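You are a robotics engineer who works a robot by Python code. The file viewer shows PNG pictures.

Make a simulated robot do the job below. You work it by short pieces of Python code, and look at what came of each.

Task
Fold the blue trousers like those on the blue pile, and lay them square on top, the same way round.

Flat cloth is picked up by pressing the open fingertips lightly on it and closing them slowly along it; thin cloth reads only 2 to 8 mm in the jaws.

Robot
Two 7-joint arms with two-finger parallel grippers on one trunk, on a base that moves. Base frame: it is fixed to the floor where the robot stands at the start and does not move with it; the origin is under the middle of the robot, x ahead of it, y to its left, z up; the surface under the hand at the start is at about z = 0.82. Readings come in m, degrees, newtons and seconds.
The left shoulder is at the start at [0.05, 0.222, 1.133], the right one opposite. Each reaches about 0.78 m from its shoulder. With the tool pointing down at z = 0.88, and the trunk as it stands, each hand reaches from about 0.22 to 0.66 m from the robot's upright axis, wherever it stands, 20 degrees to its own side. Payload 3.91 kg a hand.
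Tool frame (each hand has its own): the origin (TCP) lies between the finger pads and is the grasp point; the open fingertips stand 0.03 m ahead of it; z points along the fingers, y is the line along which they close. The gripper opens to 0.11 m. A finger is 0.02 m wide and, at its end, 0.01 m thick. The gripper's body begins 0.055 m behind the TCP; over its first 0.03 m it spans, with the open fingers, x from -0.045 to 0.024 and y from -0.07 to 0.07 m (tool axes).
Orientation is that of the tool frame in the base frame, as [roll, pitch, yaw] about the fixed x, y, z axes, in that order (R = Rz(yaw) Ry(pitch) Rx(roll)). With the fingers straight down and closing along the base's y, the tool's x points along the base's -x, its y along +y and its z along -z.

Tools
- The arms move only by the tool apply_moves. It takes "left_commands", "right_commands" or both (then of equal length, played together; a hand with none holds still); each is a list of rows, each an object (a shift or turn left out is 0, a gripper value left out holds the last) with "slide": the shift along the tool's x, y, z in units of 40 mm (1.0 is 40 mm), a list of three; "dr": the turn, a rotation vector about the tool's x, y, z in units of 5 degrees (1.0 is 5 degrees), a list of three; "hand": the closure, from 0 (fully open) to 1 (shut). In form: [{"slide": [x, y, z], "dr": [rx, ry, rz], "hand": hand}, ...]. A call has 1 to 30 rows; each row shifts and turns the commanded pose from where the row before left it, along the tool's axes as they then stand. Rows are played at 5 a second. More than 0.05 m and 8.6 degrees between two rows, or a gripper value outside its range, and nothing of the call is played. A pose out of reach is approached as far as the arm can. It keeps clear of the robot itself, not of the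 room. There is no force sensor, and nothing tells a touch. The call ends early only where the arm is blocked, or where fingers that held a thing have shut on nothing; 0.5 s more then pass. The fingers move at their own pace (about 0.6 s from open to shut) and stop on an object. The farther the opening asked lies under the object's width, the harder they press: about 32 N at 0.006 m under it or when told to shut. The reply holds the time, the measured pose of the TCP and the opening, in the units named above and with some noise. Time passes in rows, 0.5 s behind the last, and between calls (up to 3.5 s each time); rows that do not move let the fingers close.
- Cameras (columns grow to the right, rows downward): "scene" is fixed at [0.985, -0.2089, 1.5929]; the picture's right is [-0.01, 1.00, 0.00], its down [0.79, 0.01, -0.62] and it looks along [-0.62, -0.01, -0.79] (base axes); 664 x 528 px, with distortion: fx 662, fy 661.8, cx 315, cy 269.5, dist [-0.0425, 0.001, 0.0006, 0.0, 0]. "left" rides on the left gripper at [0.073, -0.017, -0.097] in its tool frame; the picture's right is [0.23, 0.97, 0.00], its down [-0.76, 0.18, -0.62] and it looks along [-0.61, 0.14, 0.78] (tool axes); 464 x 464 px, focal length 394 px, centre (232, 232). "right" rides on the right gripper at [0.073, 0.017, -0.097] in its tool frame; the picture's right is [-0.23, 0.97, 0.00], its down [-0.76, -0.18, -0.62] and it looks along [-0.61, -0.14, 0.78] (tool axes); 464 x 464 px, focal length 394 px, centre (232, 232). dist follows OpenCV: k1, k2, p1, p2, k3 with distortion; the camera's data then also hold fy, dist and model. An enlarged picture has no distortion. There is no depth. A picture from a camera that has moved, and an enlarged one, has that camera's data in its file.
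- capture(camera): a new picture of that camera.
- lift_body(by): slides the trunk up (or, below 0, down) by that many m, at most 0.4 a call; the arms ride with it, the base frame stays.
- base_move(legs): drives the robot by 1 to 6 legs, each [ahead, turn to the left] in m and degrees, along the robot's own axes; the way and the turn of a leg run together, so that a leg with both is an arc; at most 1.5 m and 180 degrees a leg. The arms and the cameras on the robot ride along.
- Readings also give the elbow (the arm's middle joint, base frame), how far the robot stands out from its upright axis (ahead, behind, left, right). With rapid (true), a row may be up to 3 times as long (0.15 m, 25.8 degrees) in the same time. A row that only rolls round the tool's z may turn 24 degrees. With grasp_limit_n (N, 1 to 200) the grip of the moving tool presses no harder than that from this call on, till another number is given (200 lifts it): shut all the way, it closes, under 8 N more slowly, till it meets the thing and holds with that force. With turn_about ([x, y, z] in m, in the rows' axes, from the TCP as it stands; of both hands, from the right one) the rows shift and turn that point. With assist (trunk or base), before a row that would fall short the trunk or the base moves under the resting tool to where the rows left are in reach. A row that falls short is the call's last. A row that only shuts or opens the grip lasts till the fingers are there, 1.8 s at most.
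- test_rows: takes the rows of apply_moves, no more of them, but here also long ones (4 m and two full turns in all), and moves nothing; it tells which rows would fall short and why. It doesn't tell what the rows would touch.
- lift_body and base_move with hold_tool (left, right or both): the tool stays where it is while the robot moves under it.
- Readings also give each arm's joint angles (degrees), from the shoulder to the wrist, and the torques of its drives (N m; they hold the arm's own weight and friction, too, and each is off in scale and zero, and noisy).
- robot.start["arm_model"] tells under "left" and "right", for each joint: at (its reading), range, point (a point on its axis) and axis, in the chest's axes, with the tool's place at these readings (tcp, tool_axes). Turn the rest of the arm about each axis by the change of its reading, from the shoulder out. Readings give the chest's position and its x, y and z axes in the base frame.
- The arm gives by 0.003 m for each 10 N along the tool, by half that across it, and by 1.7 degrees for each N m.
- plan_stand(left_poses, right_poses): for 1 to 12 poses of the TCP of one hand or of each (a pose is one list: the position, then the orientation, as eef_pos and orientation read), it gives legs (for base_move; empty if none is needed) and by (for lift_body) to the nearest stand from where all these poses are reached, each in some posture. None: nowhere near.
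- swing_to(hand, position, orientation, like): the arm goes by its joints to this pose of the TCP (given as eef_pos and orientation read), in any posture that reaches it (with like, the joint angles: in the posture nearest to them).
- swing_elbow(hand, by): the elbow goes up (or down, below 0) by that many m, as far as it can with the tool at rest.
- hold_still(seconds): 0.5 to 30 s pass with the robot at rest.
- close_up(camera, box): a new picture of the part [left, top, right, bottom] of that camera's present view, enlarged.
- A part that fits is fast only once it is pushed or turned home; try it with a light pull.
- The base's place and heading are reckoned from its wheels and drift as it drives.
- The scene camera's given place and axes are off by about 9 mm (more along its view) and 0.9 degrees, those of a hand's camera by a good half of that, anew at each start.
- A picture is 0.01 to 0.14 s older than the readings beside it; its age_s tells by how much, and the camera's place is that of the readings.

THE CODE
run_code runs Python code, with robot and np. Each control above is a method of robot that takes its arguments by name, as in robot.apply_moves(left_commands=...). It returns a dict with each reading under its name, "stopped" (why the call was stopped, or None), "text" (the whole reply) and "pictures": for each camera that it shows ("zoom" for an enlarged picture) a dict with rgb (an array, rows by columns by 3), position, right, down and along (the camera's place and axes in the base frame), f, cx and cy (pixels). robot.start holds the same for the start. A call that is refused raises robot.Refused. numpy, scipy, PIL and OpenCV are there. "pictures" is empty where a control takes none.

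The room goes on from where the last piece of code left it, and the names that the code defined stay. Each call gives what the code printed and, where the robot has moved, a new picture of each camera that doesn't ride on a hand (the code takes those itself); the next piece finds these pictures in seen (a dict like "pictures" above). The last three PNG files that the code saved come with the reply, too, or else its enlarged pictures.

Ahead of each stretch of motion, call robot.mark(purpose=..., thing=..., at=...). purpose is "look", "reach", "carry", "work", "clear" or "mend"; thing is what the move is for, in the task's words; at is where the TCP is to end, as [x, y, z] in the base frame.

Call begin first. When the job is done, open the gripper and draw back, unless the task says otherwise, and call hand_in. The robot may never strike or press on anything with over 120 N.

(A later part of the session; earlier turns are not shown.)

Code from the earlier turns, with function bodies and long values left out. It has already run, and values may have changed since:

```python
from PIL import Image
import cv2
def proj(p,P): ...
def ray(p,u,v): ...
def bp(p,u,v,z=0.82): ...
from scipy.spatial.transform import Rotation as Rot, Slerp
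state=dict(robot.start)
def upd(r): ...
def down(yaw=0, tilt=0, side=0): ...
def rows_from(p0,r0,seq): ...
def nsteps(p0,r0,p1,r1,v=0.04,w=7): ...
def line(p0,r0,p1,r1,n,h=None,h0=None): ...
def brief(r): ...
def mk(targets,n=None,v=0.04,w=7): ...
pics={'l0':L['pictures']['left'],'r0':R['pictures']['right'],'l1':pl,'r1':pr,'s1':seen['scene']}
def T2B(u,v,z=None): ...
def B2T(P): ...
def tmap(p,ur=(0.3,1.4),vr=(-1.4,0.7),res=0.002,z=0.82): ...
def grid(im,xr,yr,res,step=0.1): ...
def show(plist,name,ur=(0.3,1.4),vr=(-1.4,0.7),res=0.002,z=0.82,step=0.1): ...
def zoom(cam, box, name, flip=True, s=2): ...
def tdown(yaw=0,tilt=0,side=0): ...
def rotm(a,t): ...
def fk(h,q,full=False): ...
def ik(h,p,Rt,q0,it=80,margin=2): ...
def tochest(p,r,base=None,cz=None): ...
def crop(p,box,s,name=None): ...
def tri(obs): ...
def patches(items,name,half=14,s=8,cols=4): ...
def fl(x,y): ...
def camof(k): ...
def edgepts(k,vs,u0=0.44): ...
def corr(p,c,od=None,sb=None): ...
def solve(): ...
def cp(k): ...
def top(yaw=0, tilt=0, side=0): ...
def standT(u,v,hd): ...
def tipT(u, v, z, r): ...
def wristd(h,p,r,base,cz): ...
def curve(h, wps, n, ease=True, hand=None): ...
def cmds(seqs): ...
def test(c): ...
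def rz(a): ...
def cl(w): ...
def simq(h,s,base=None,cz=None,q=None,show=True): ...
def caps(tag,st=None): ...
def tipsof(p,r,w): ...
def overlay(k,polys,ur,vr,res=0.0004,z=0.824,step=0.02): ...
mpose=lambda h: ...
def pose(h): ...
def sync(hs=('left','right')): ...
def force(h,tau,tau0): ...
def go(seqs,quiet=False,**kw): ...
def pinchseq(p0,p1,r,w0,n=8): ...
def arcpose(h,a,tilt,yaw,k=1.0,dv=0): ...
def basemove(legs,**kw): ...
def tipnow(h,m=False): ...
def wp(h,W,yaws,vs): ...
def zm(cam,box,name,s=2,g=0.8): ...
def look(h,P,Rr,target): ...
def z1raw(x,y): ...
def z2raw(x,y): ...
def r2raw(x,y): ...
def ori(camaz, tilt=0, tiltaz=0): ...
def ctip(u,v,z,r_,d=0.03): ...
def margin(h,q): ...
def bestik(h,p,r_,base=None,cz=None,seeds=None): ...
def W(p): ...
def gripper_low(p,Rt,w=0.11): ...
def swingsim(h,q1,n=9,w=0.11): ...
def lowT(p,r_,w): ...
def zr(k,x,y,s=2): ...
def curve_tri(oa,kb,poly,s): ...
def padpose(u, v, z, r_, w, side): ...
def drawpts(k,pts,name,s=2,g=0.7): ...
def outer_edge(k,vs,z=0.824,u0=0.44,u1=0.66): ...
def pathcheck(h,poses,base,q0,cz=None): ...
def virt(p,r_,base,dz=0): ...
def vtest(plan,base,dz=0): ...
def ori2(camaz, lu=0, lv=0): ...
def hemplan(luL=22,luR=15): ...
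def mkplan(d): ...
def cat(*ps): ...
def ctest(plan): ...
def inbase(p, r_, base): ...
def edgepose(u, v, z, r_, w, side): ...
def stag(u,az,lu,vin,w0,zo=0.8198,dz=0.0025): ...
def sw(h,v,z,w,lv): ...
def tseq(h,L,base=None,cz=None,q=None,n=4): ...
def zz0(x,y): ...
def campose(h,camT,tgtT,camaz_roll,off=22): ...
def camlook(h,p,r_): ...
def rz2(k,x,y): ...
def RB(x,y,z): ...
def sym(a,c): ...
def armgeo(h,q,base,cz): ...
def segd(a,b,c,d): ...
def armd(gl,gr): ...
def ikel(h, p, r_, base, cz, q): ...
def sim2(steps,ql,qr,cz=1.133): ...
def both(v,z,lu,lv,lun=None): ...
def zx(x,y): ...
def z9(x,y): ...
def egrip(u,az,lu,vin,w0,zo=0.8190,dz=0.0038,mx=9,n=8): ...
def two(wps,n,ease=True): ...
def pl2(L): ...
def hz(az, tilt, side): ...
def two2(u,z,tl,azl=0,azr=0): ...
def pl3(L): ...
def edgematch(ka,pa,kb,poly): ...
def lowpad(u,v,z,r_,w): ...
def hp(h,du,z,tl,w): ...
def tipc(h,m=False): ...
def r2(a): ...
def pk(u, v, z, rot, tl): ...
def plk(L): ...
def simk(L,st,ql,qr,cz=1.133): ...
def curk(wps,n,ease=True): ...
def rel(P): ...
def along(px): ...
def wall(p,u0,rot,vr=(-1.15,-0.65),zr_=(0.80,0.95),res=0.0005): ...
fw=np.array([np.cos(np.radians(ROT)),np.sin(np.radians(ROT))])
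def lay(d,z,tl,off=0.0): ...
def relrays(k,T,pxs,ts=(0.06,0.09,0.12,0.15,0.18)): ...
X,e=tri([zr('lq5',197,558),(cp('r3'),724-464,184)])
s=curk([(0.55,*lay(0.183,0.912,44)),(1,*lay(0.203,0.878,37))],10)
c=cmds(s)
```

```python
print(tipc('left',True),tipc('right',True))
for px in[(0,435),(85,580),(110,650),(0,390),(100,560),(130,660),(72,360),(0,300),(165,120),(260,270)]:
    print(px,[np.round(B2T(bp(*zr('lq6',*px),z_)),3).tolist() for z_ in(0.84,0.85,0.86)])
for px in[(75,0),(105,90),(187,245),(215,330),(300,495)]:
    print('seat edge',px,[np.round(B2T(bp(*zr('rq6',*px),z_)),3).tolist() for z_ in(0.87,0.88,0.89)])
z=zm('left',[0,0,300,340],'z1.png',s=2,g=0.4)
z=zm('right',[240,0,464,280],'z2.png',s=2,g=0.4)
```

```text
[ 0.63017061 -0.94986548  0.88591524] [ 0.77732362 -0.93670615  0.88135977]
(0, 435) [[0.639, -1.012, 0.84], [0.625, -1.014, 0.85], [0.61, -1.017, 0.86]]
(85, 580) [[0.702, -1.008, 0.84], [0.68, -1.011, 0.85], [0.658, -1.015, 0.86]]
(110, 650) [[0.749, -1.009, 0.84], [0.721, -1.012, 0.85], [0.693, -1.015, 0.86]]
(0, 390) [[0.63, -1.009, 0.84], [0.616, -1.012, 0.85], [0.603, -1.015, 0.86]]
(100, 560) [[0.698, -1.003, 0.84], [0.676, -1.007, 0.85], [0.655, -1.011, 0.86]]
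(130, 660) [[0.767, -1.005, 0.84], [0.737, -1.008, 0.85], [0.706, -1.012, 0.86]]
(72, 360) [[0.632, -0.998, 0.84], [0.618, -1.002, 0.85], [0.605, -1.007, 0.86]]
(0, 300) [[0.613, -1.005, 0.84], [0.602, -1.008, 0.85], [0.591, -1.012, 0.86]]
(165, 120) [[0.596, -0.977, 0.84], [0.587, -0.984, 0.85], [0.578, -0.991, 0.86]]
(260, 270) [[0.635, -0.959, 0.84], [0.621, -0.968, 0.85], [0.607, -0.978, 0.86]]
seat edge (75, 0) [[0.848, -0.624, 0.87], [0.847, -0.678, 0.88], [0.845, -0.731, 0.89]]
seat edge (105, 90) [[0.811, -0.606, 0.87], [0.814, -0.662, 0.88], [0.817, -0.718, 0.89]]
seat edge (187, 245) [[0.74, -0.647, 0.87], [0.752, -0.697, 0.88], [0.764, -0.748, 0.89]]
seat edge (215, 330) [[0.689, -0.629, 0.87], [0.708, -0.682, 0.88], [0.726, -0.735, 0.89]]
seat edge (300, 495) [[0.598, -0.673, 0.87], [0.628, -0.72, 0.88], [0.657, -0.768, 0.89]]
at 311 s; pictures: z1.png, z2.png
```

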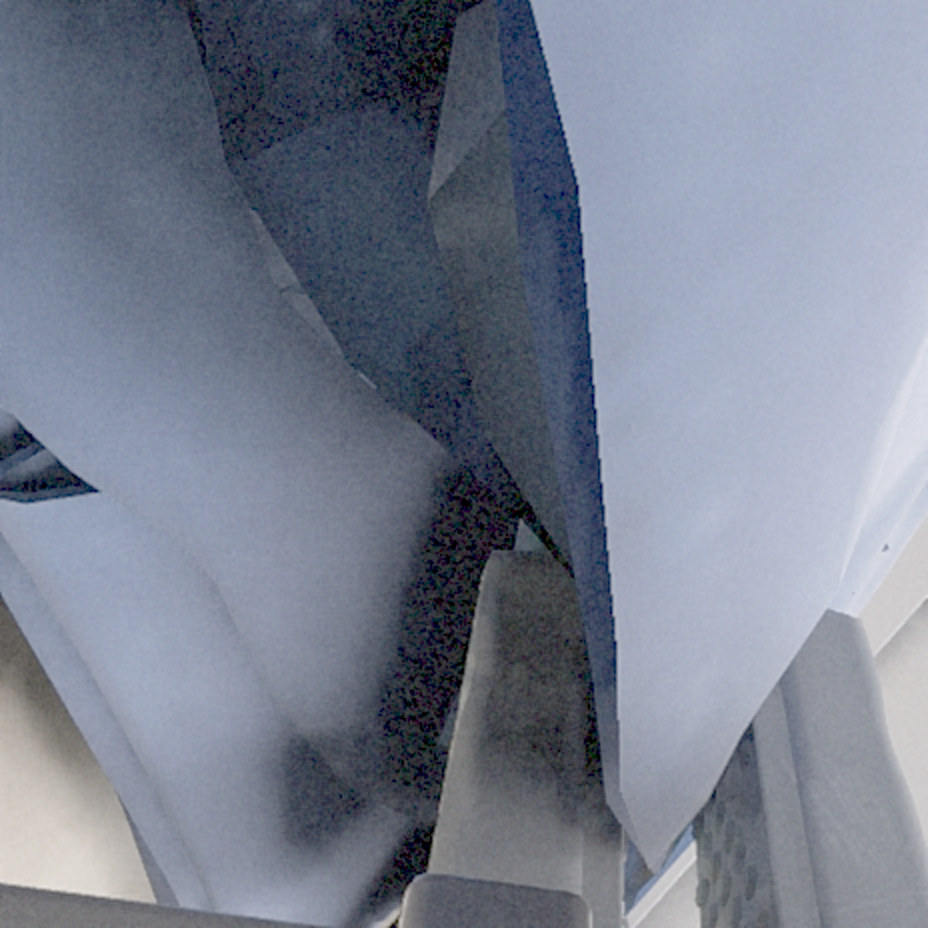

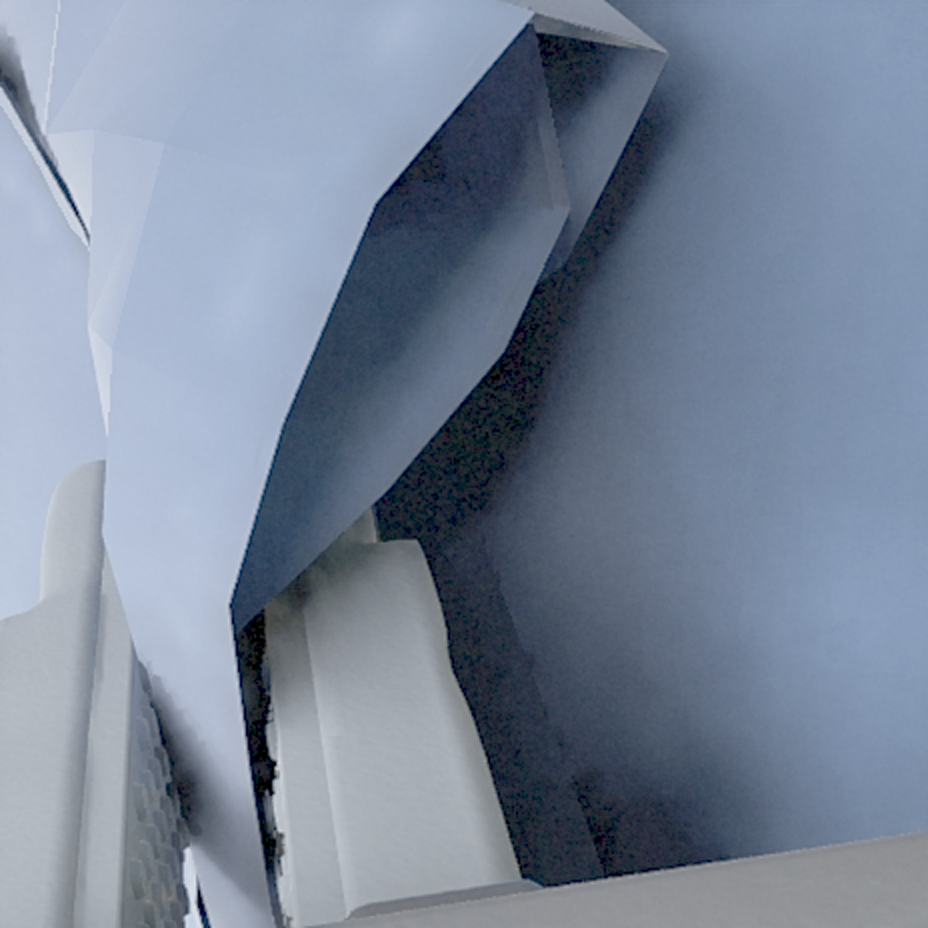

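```python
def relp(h,back,zpad,tl,w):
    P=pk(*lay(0.211,0.883,37))[h]; y=P[1].apply([0,1,0]); sg=-np.sign(y[2]); t=B2T(P[0]+P[1].apply([0,sg*0.005,0.03]))
    R_=pk(*lay(0.211,0.883,tl))[h][1]; q=t[:2]-back*fw
    return lowpad(q[0],q[1],t[2]+zpad,R_,w),R_
s=curk([(1,*lay(0.211,0.885,37))],3)
for h in s:
    s[h]+=[(*relp(h,0,0.002,37,w),cl(w)) for w in(0.018,0.027,0.036)]
    for t in np.linspace(0,1,12)[1:]:
        e=0.5*t+0.5*(3*t*t-2*t**3); s[h].append((*relp(h,0.088*e,0.002,37-8*e,0.036),cl(0.036)))
c=cmds(s); ok=test(c)
print([np.round(B2T(s[h][-1][0]+s[h][-1][1].apply([0,0,0.03])),3) for h in s],[lowT(*s[h][-1][:2],0.036) for h in s])
if ok:
    robot.mark(purpose='clear',thing='folded blue trousers',at=s['right'][-1][0].tolist())
    r=go(s); print(r['left_joint angles'],r['right_joint angles'])
    caps('q7')
    for k,nm in(('lq7','l.png'),('rq7','r.png')):
        Image.fromarray(cv2.resize(np.clip((pics[k]['rgb']/255.)**0.7*255,0,255).astype(np.uint8),None,fx=2,fy=2,interpolation=cv2.INTER_CUBIC)).save(nm)
```

```text
left_commands 17 max step 0.010 m 0.9 deg
right_commands 17 max step 0.010 m 0.9 deg
every row is in reach
[array([ 0.633, -1.04 ,  0.9  ]), array([ 0.781, -1.028,  0.894])] [array([ 0.584, -1.138,  0.873]), array([ 0.771, -1.041,  0.869])]
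left tcpT [ 0.6222 -1.0667  0.9146] err mm [-1.  -1.7  1. ] ang [ 0.1 -0.  -0. ] w 0.0361 tau [9.97, -0.61, 4.73, -1.33, -0.5, -0.74, 0.06]
right tcpT [ 0.778  -1.0542  0.9088] err mm [-0.2 -0.2  0.7] ang [-0.2 -0.3  0.1] w 0.0357 tau [7.25, 6.62, 8.1, 2.9, -0.18, 0.76, -0.09]
[94.5, -20.1, -118.2, 94.8, 42.6, -101.4, 53.0] [41.0, 68.9, -60.3, 117.5, 29.0, -28.4, -48.5]
at 315 s; pictures: scene, l.png, r.png
```

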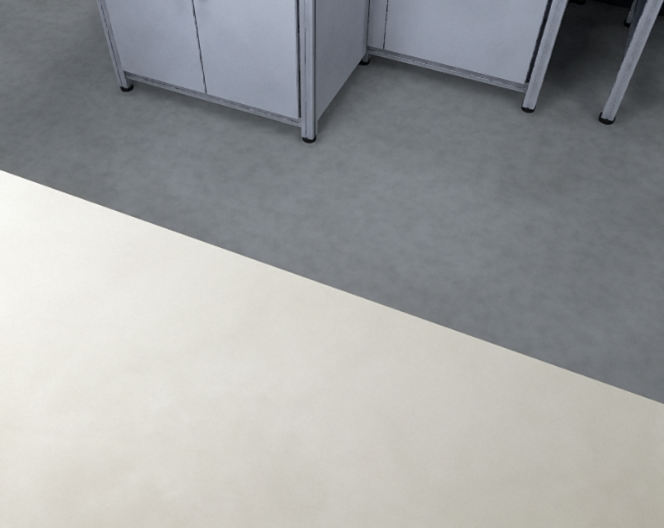

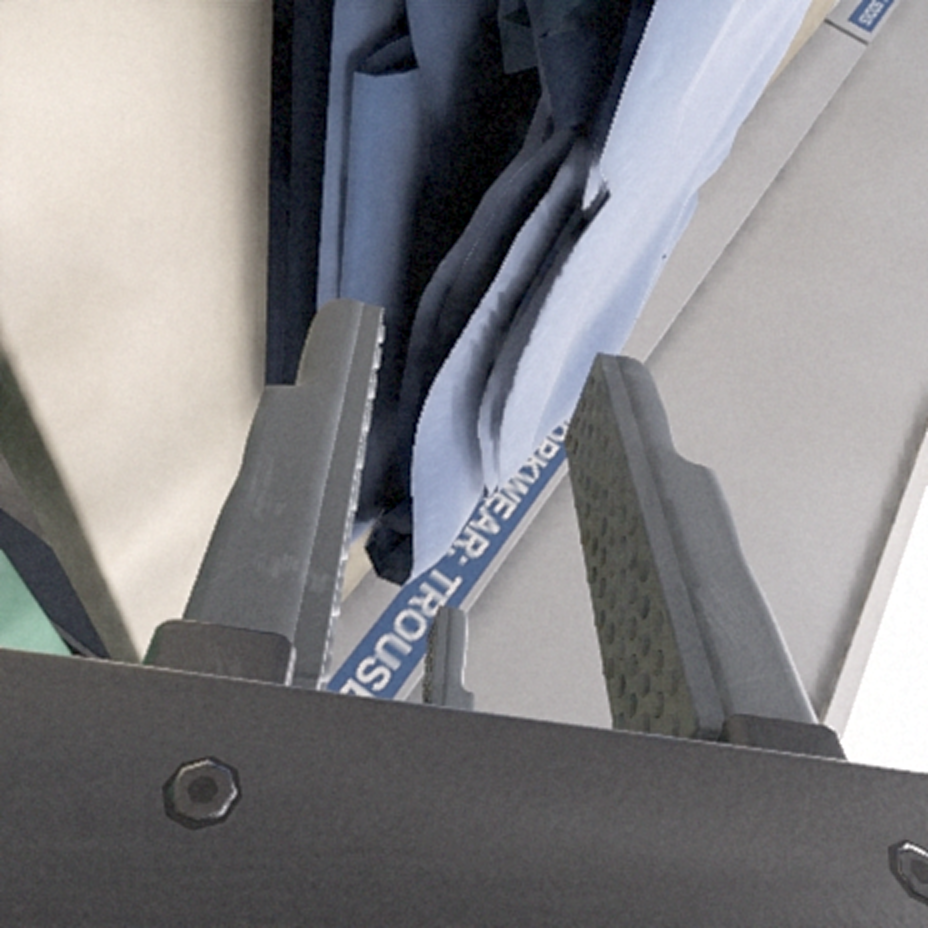

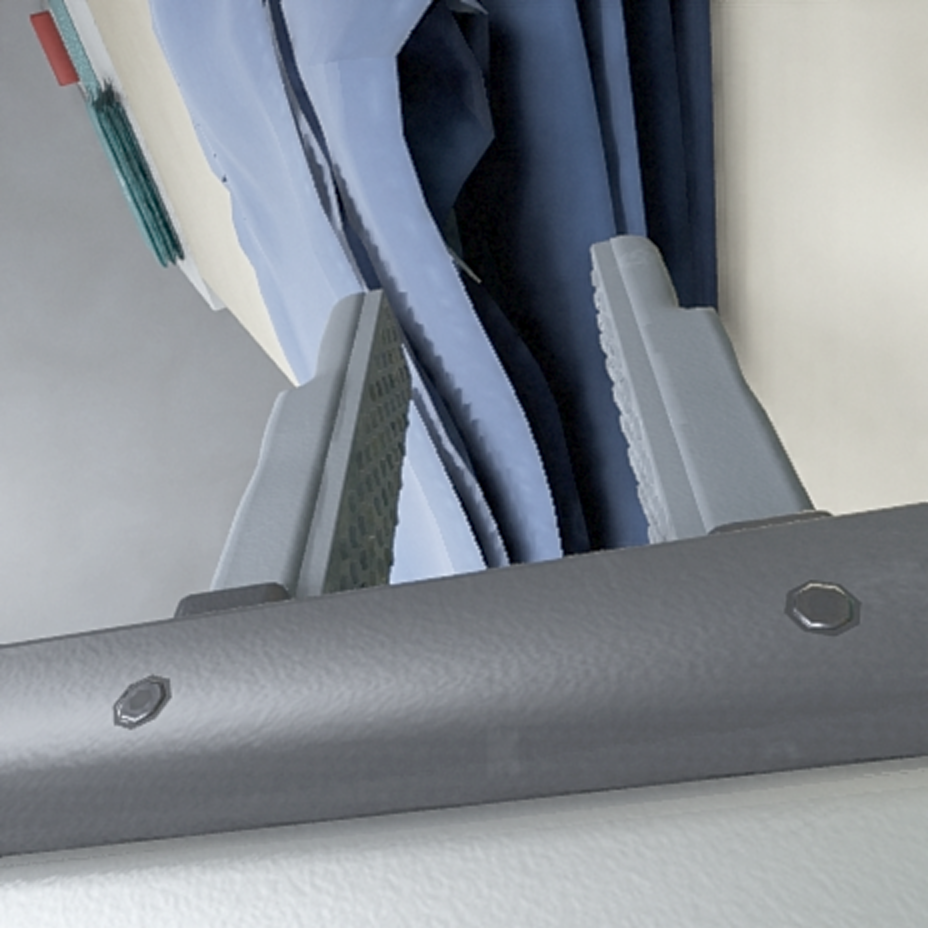

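```python
brief(state)
corn=[T2B(0.50,-0.74,0.88),T2B(0.90,-0.74,0.88),T2B(0.90,-1.02,0.88),T2B(0.50,-1.02,0.88)]
cen=T2B(0.70,-0.88,0.88)
import itertools
best={}
for h in('left','right'):
    p0,r0=pose(h); res=[]
    sd=1 if h=='left' else -1
    for u,v,z,az,tl,roll in itertools.product(np.arange(0.45,0.95,0.05),np.arange(-1.15,-0.85,0.05),[1.1,1.15,1.2,1.25],range(40,130,15),[30,45,60,75],[-60,-30,0,30,60]):
        r_=hz(az,tl,sd)*Rot.from_rotvec([0,0,np.radians(roll)])
        p=ctip(u,v,z,r_)
        cam=camlook(h,p,r_)
        px,zz=proj(cam,np.array(corn))
        if zz.min()<0.05: continue
        m=min(px[:,0].min(),464-px[:,0].max(),px[:,1].min(),464-px[:,1].max())
        if m<10: continue
        d=cen-cam['position']; el=np.degrees(np.arcsin(-d[2]/np.linalg.norm(d)))
        ang=np.degrees((r_*r0.inv()).magnitude())
        res.append((el-0.25*ang-40*np.linalg.norm(p-p0),el,ang,u,v,z,az,tl,roll,m))
    res.sort(reverse=True); best[h]=res
    print(h,len(res))
    for x in res[:12]: print(np.round(x,2))
```

```text
t 315.2 stopped None
left [0.156, -1.225, 0.9146] [117.4, 9.5, 140.8] 0.0361 q [94.5, -20.1, -118.2, 94.8, 42.6, -101.4, 53.0]
right [0.3042, -1.2744, 0.9088] [-118.9, -3.3, -26.7] 0.0357 q [41.0, 68.9, -60.3, 117.5, 29.0, -28.4, -48.5]
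base [-0.2381, -1.3835, 35.9] out [0.54, 0.29, 0.29, 0.56] chest [-0.2373, -1.3799, 1.1318] trunk [-0.374, 0.108]
left 820
[ 37.09  66.81  57.72   0.55  -0.95   1.25 115.    60.    60.    26.13]
[ 36.96  68.23  61.29   0.55  -0.9    1.25 100.    60.    60.    15.4 ]
[ 36.74  64.58  57.72   0.55  -0.95   1.2  115.    60.    60.    16.56]
[ 36.71  65.65  58.01   0.6   -1.     1.25 115.    45.    60.    14.2 ]
[ 36.34  63.29  58.01   0.6   -1.     1.2  115.    45.    60.    14.19]
[ 35.5   60.48  58.01   0.6   -1.     1.15 115.    45.    60.    12.11]
[ 34.84  64.16  57.72   0.55  -1.     1.25 115.    60.    60.    10.2 ]
[ 34.53  60.87  45.79   0.55  -1.     1.25 115.    60.    30.    15.29]
[ 33.78  58.18  45.79   0.55  -1.     1.2  115.    60.    30.    15.44]
[ 33.6   62.75  58.01   0.55  -1.     1.25 115.    45.    60.    41.18]
[ 33.3   64.12  57.72   0.5   -0.9    1.25 115.    60.    60.    36.56]
[ 33.01  60.21  58.01   0.55  -1.     1.2  115.    45.    60.    25.12]
right 773
[ 44.14  69.63  48.87   0.8   -0.95   1.2   40.    60.   -60.    37.91]
[ 44.07  71.49  48.87   0.8   -0.95   1.25  40.    60.   -60.    46.74]
[ 43.78  67.37  48.87   0.8   -0.95   1.15  40.    60.   -60.    26.73]
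[ 43.27  71.07  50.48   0.8   -0.95   1.25  55.    60.   -60.    11.69]
[ 42.85  64.58  48.87   0.8   -0.95   1.1   40.    60.   -60.    12.12]
[ 41.88  68.92  47.77   0.7   -1.     1.25  40.    45.   -60.    27.39]
[ 41.83  70.04  48.87   0.85  -0.9    1.25  40.    60.   -60.    11.25]
[ 41.77  68.44  47.77   0.75  -1.     1.25  40.    45.   -60.    45.45]
[ 41.59  66.29  47.77   0.75  -1.     1.2   40.    45.   -60.    37.8 ]
[ 40.95  63.69  47.77   0.75  -1.     1.15  40.    45.   -60.    14.61]
[ 40.65  67.7   48.87   0.8   -1.     1.25  40.    60.   -60.    48.79]
[ 40.47  65.53  48.87   0.8   -1.     1.2   40.    60.   -60.    40.55]
at 315 s; pictures: none, as the robot has not moved
```

```python
def path(h,u,v,z,az,tl,roll,n=16):
    sd=1 if h=='left' else -1
    p0,r0=pose(h); r_=hz(az,tl,sd)*Rot.from_rotvec([0,0,np.radians(roll)])
    p1=p0+T2B(0,-0.005,0.06)-T2B(0,0,0)
    return curve(h,[(0.27,p1,r0),(1,ctip(u,v,z,r_),r_)],n,hand=([0,0.25,0.7,1],[cl(0.036),cl(0.036),0,0]))
for h in('left','right'):
    k=0
    for x in best[h]:
        sc,el,ang,u,v,z,az,tl,roll,m=x
        if h=='left' and (az>85 or u>0.56): continue
        if h=='right' and (az<70 or u<0.74): continue
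        s=path(h,u,v,z,az,tl,roll)
        q=state[h+'_joint angles']; em=0
        for p,r_,_ in s:
            q,e,a=ik(h,*tochest(p,r_,None,None),q); em=max(em,e)
        print(h,np.round(x,2),np.round(q),round(em,4))
        k+=1
        if k>9: break
```

```text
left [32.26 66.05 72.05  0.55 -0.9   1.25 70.   45.   60.   10.25] [131.  14. -91.  83.  84. -96. -74.] 0.0001
left [31.33 64.49 72.05  0.55 -0.95  1.25 70.   45.   60.   18.99] [ 133.   12.  -87.   87.   86. -100.  -67.] 0.0001
left [29.97 63.37 67.76  0.5  -0.9   1.25 85.   60.   60.   24.81] [ 129.   14.  -85.   72.   92. -111.  -69.] 0.0001
left [29.74 62.1  64.6   0.5  -0.9   1.25 85.   45.   60.   29.75] [ 132.   16.  -90.   86.   84. -107.  -62.] 0.0001
left [29.65 65.84 81.36  0.55 -0.9   1.25 55.   45.   60.   28.07] [132.  22. -91.  88.  89. -85. -86.] 0.0001
left [29.24 60.91 67.76  0.5  -0.9   1.2  85.   60.   60.   14.57] [ 125.   17.  -87.   82.   91. -107.  -63.] 0.0001
left [29.09 64.65 81.36  0.55 -0.95  1.25 55.   45.   60.   13.37] [133.  19. -87.  94.  89. -90. -78.] 0.0001
left [29.09 63.5  81.36  0.55 -0.9   1.2  55.   45.   60.   29.61] [130.  24. -96.  97.  86. -80. -79.] 0.0001
left [28.89 59.52 64.6   0.5  -0.9   1.2  85.   45.   60.   31.43] [ 129.   18.  -93.   94.   83. -104.  -55.] 0.0001
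left [28.85 60.61 64.6   0.5  -0.95  1.25 85.   45.   60.   52.01] [ 133.   13.  -86.   90.   87. -112.  -54.] 0.0001
right [ 38.56  68.52  55.94   0.85  -0.9    1.25  70.    60.   -60.    12.39] [ 121.    0.  -69.    4.   74.  -90. -161.] 0.0086
right [ 37.35  66.72  55.94   0.85  -0.95   1.25  70.    60.   -60.    12.85] [ 116.   22.  -67.   39.   76.  -99. -144.] 0.0001
right [ 36.62  60.74  36.33   0.85  -1.     1.25  70.    60.   -30.    16.98] [ 112.   32.  -61.   58.   76. -105. -107.] 0.0001
right [ 35.87  58.04  36.33   0.85  -1.     1.2   70.    60.   -30.    17.32] [ 105.   38.  -61.   69.   77. -102. -102.] 0.0001
right [ 34.85  62.55  51.52   0.85  -1.     1.25  70.    45.   -60.    38.67] [ 106.   44.  -59.   79.   75.  -93. -129.] 0.0001
right [ 34.63  54.87  36.33   0.85  -1.     1.15  70.    60.   -30.    17.73] [ 99.  42. -61.  78.  77. -97. -99.] 0.0002
right [ 34.25  60.    51.52   0.85  -1.     1.2   70.    45.   -60.    41.32] [ 100.   48.  -59.   88.   74.  -88. -125.] 0.0002
right [ 34.18  61.62  51.52   0.8   -1.05   1.25  70.    45.   -60.    16.19] [ 106.   50.  -55.   96.   79.  -99. -118.] 0.0001
right [ 33.59  57.64  36.33   0.85  -1.05   1.25  70.    60.   -30.    17.56] [ 111.   41.  -58.   70.   80. -110. -103.] 0.0001
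right [ 33.52  63.92  55.94   0.9   -0.9    1.25  70.    60.   -60.    42.25] [ 116.   14.  -69.   19.   74.  -89. -155.] 0.0265
at 315 s; pictures: none, as the robot has not moved
```

```python
sq={'left':path('left',0.52,-0.98,1.2,85,45,45,18),'right':path('right',0.83,-1.02,1.19,70,50,-45,18)}
c=cmds(sq)
if test(c):
    robot.mark(purpose='clear',thing='blue trousers on the blue pile',at=[float(x) for x in sq['right'][-1][0]])
    go(sq)
    caps('z1'); brief(state)
    show([cp('lz1'),cp('rz1')],'m.png',(0.4,1.05),(-1.2,-0.55),0.001,0.88,0.05)
```

```text
left_commands 18 max step 0.027 m 4.8 deg
right_commands 18 max step 0.023 m 3.8 deg
every row is in reach
left tcpT [ 0.5164 -1.0025  1.2219] err mm [-1.8 -1.4  0.7] ang [ 0.1  0.1 -0. ] w 0.11 tau [8.89, 1.53, 4.19, -4.67, -0.54, -0.35, 0.09]
right tcpT [ 0.8219 -1.0387  1.2143] err mm [-1.5 -0.6  1.3] ang [-0.1  0.1  0. ] w 0.1096 tau [10.64, -1.15, 6.35, -0.75, -0.38, 0.58, -0.06]
t 319.3 stopped None
left [0.0836, -1.1246, 1.2219] [144.8, -30.1, 116.7] 0.11 q [140.5, 8.1, -97.8, 96.5, 97.0, -100.7, -28.6]
right [0.3507, -1.2773, 1.2143] [-149.4, -26.9, -5.5] 0.1096 q [99.0, 48.8, -57.0, 91.7, 76.4, -95.0, -107.3]
base [-0.2381, -1.3835, 35.9] out [0.59, 0.29, 0.3, 0.51] chest [-0.2372, -1.3798, 1.1321] trunk [-0.374, 0.108]
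at 319 s; pictures: scene, l.png, r.png, m.png
```

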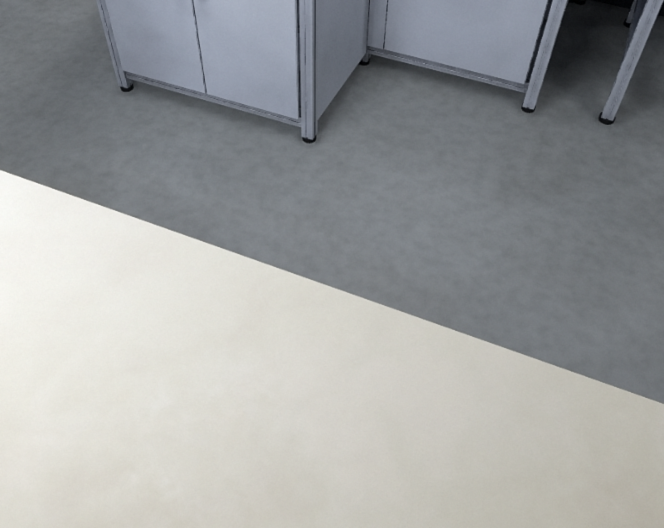

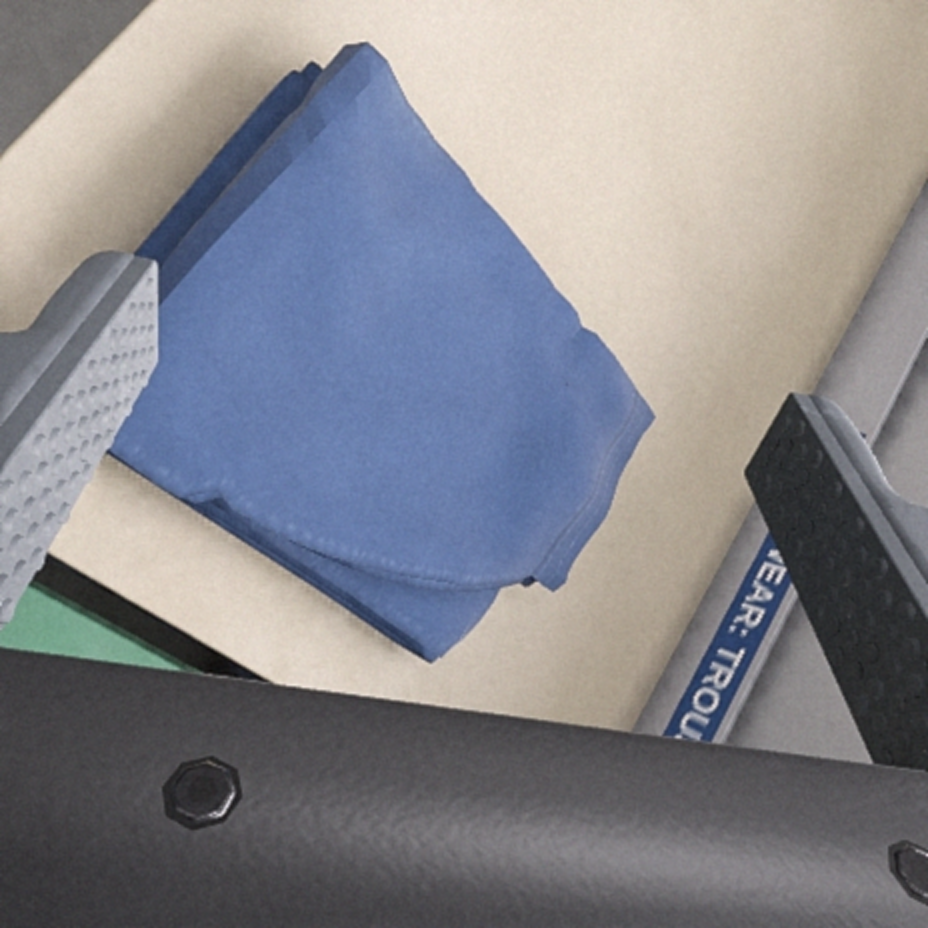

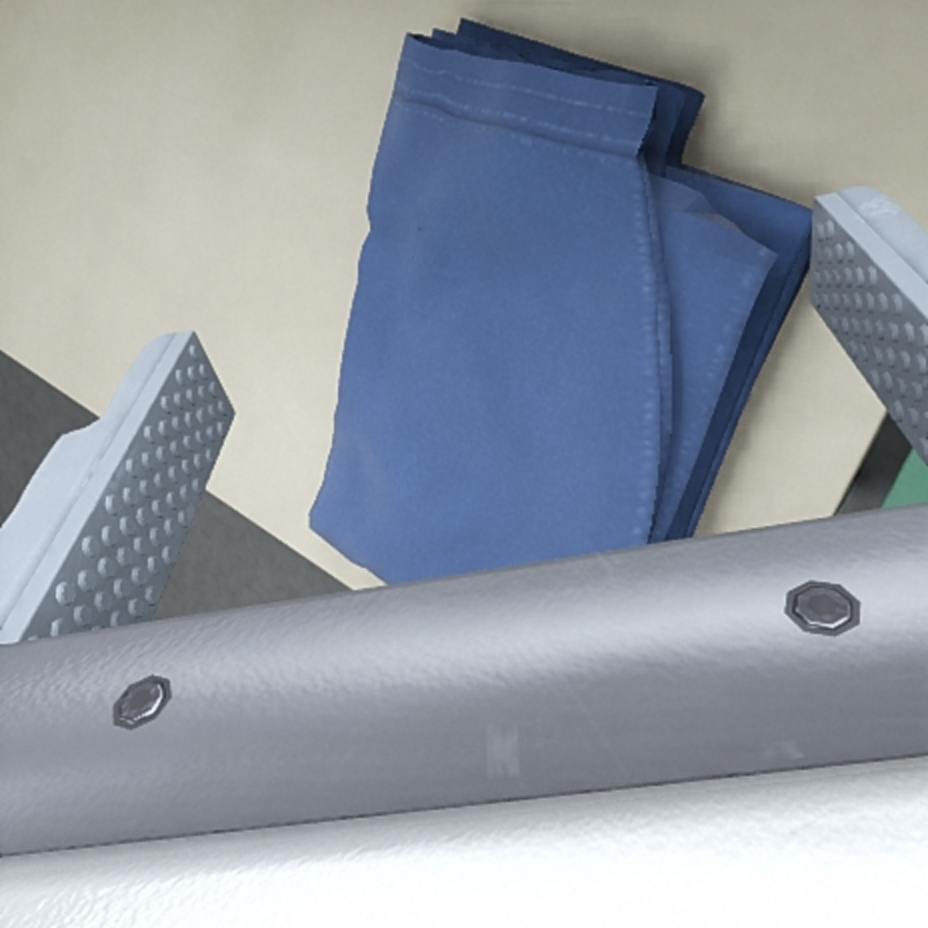

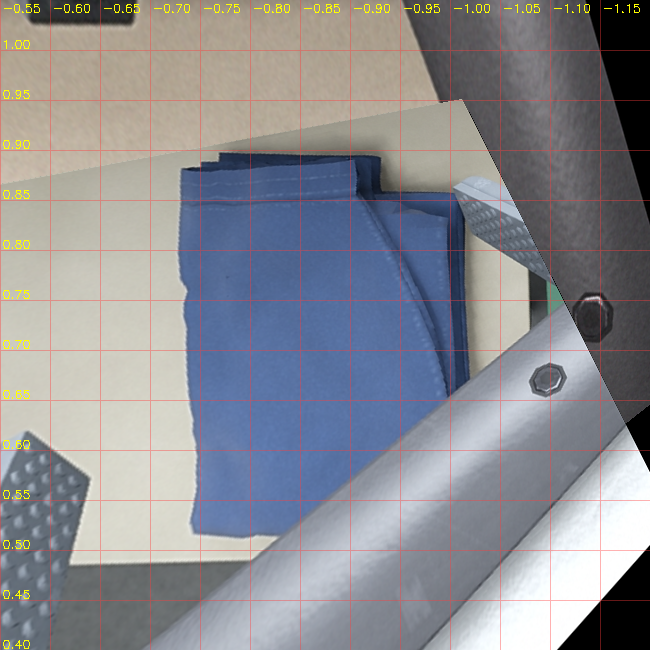

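```python
z1=robot.close_up(camera='right',box=[180,0,420,240])['pictures']['zoom']
z2=robot.close_up(camera='left',box=[40,10,340,340])['pictures']['zoom']
def sav(p,name,g=0.7,s=2):
    im=(255*(p['rgb']/255.)**g).astype(np.uint8); I=Image.fromarray(im); I=I.resize((I.width*s,I.height*s),Image.LANCZOS); I.save(name); print(im.shape)
sav(z1,'a.png'); sav(z2,'b.png')
show([cp('lz1')],'m.png',(0.4,1.05),(-1.2,-0.55),0.001,0.88,0.05)
```

```text
(464, 464, 3)
(464, 464, 3)
at 319 s; pictures: a.png, b.png, m.png
```

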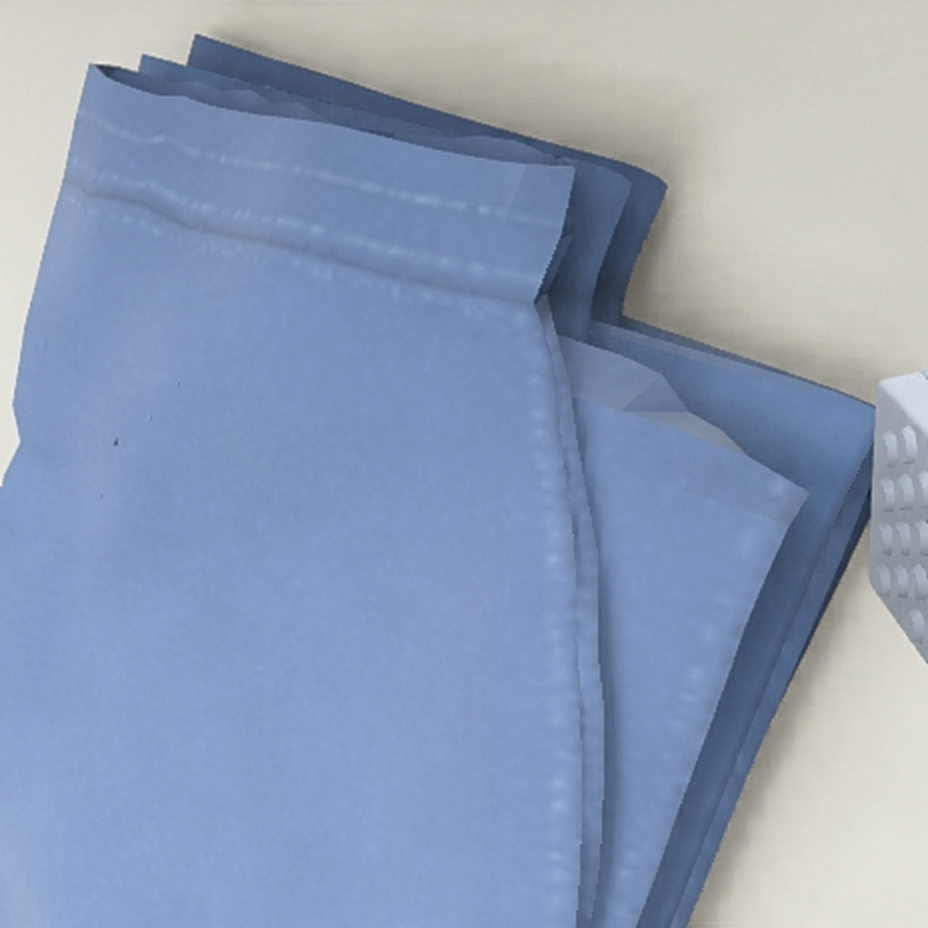

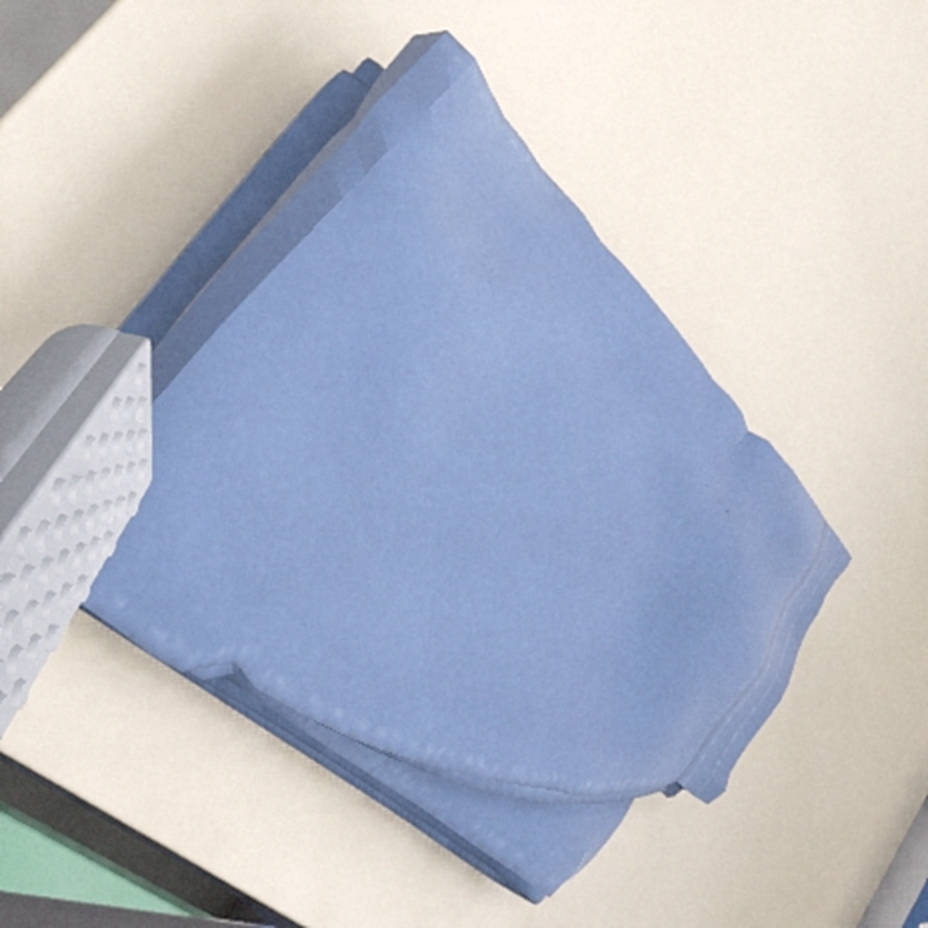

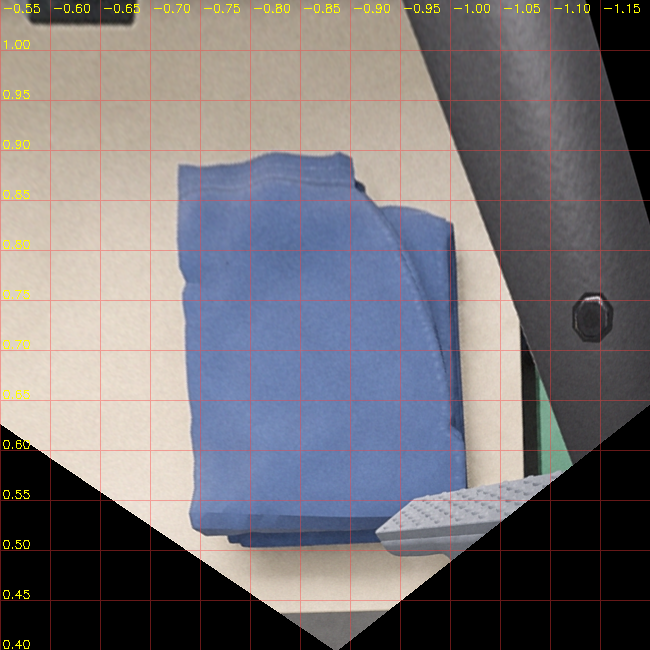

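```python
L=cp('lz1');R=cp('rz1')
for n,a,b in [('wbL',(654,415),(407,34)),('wbR',(555,591),(657,87)),('hemR',(432,661),(778,253)),('nearL',(367,43),(310,520)),('notch',(580,327),(370,231)),('wbRbase',(535,578),(638,155))]:
    X,e=tri([(L,a[0]/2,a[1]/2),(R,b[0]/2,b[1]/2)]); print(n,np.round(B2T(X),4),e)
for z in(0.85,0.857):
  print(z)
  for n,c_,a in [('pile wbL',R,(434,29)),('pile wbR',R,(685,92)),('pile hemR',R,(812,212)),('pile nearL',L,(295,70)),('pile near mid',L,(136,252))]:
    print(n,np.round(B2T(bp(c_,a[0]/2,a[1]/2,z)),4))
show([cp('r2'),cp('r3')],'ref.png',(0.4,1.05),(-1.2,-0.55),0.001,0.857,0.05)
show([cp('rz1')],'m1.png',(0.4,1.05),(-1.2,-0.55),0.001,0.857,0.05)
```

```text
wbL [ 0.8812 -0.7315  0.8819] [array([-0.9,  0.4]), array([-1.3, -0.6])]
wbR [ 0.8905 -0.9032  0.8833] [array([-1.1,  0.8]), array([-1.9, -0.9])]
hemR [ 0.8324 -0.9986  0.875 ] [array([ 1. , -0.9]), array([1.6, 0.8])]
nearL [ 0.523  -0.7426  0.8797] [array([-0.2,  0.1]), array([-0.2, -0.1])]
notch [ 0.7605 -0.7444  0.8893] [array([-0.5,  0.2]), array([-0.6, -0.2])]
wbRbase [ 0.8567 -0.9095  0.8915] [array([-1.1,  0.8]), array([-1.9, -0.9])]
0.85
pile wbL [ 0.8894 -0.7285  0.85  ]
pile wbR [ 0.8936 -0.9083  0.85  ]
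pile hemR [ 0.8556 -0.9989  0.85  ]
pile nearL [ 0.509  -0.7742  0.85  ]
pile near mid [ 0.5132 -0.9212  0.85  ]
0.857
pile wbL [ 0.8891 -0.734   0.857 ]
pile wbR [ 0.8931 -0.911   0.857 ]
pile hemR [ 0.8557 -1.0002  0.857 ]
pile nearL [ 0.5081 -0.7782  0.857 ]
pile near mid [ 0.5122 -0.9229  0.857 ]
at 319 s; pictures: ref.png, m1.png
```

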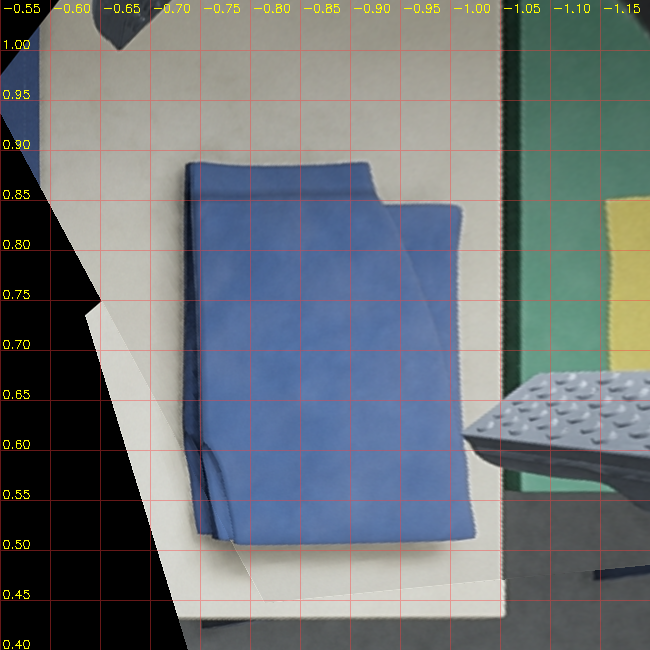

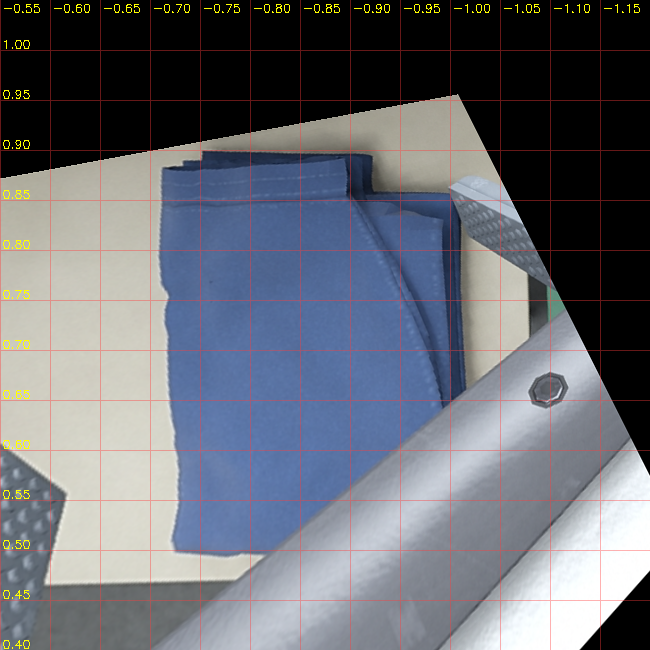

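```python
za=zm('left',[30,10,250,270],'a.png')
im=pics['lq7']['rgb']; Image.fromarray(cv2.resize((255*(im/255.)**0.7).astype(np.uint8),None,fx=2,fy=2,interpolation=cv2.INTER_CUBIC)).save('b.png')
im=pics['rq7']['rgb']; Image.fromarray(cv2.resize((255*(im/255.)**0.7).astype(np.uint8),None,fx=2,fy=2,interpolation=cv2.INTER_CUBIC)).save('c.png')
```

```text
at 319 s; pictures: a.png, b.png, c.png
```

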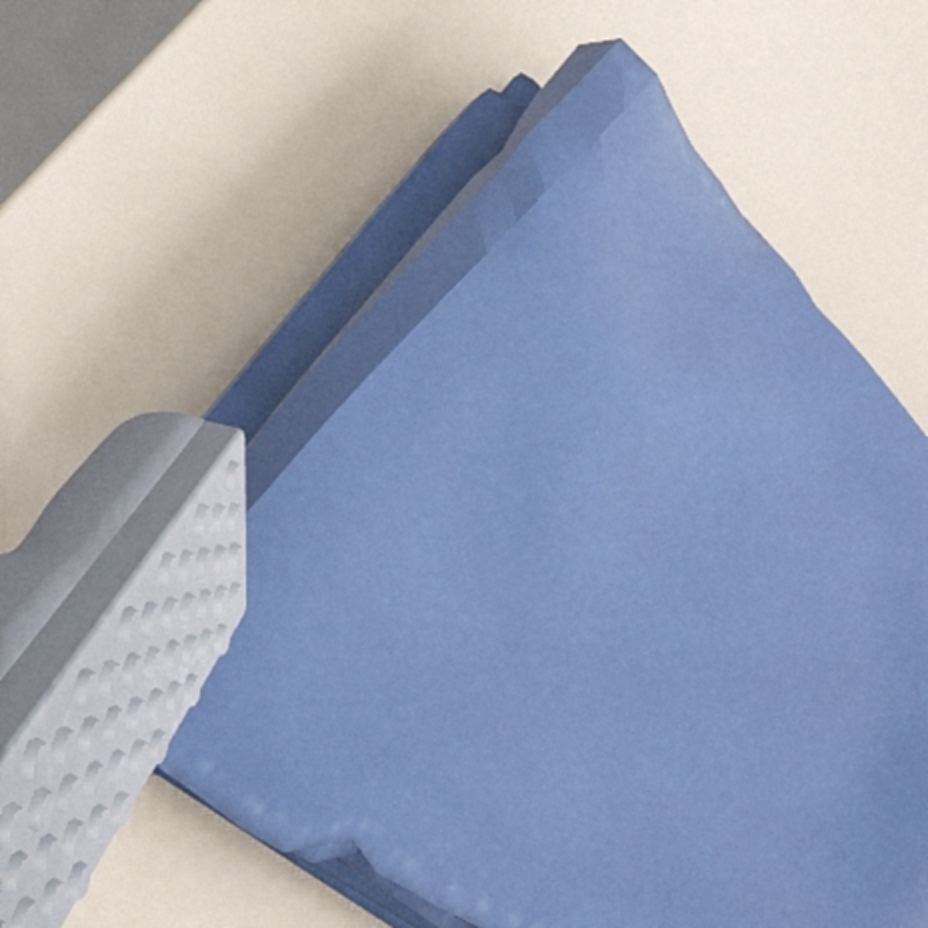

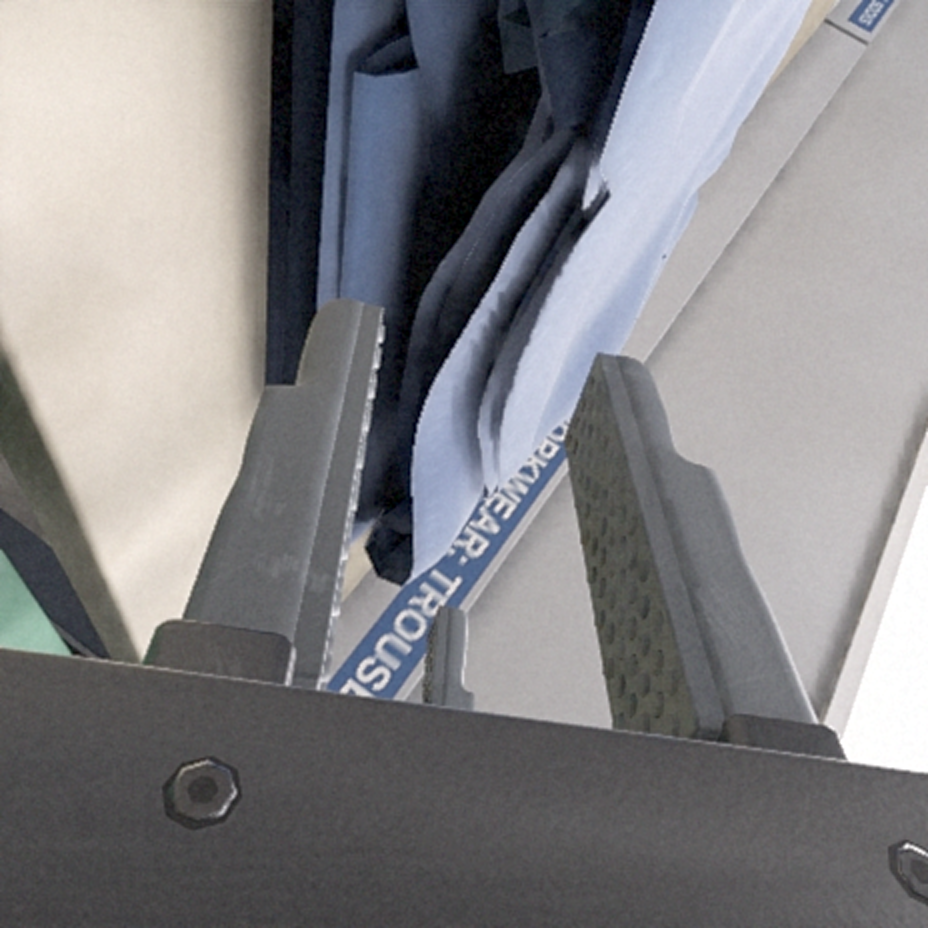

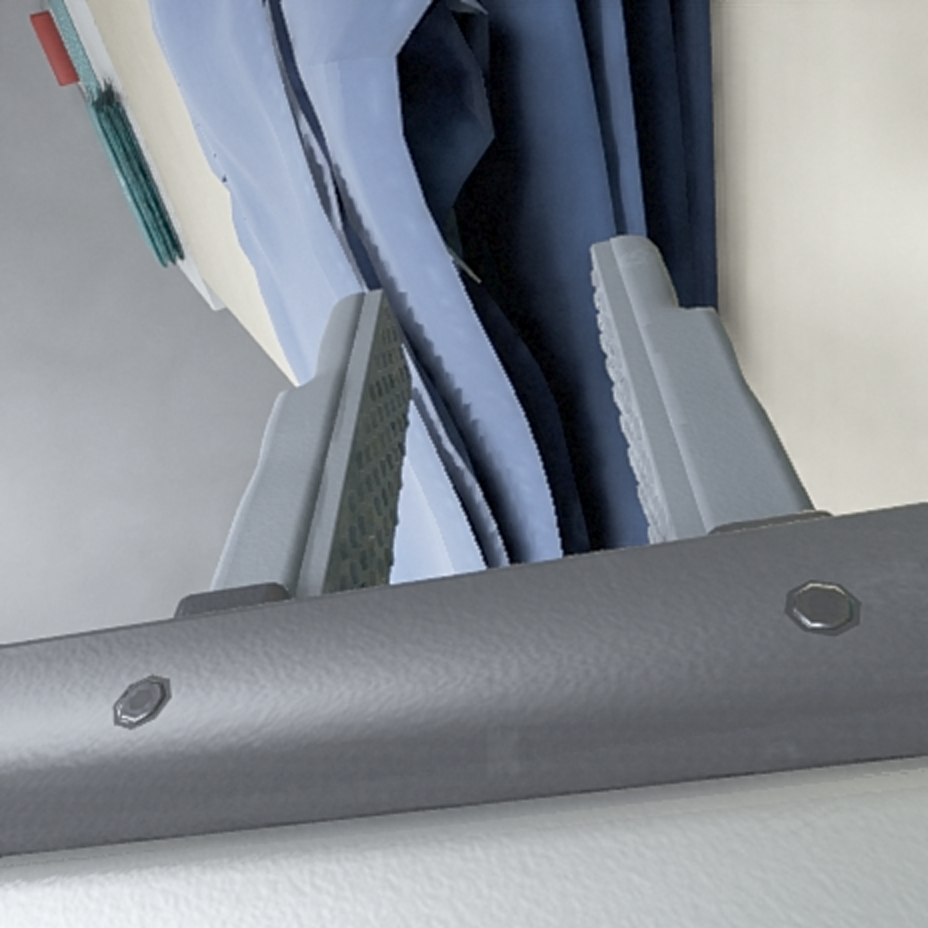

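Request:
hand_in()

```text
Handed in.
```

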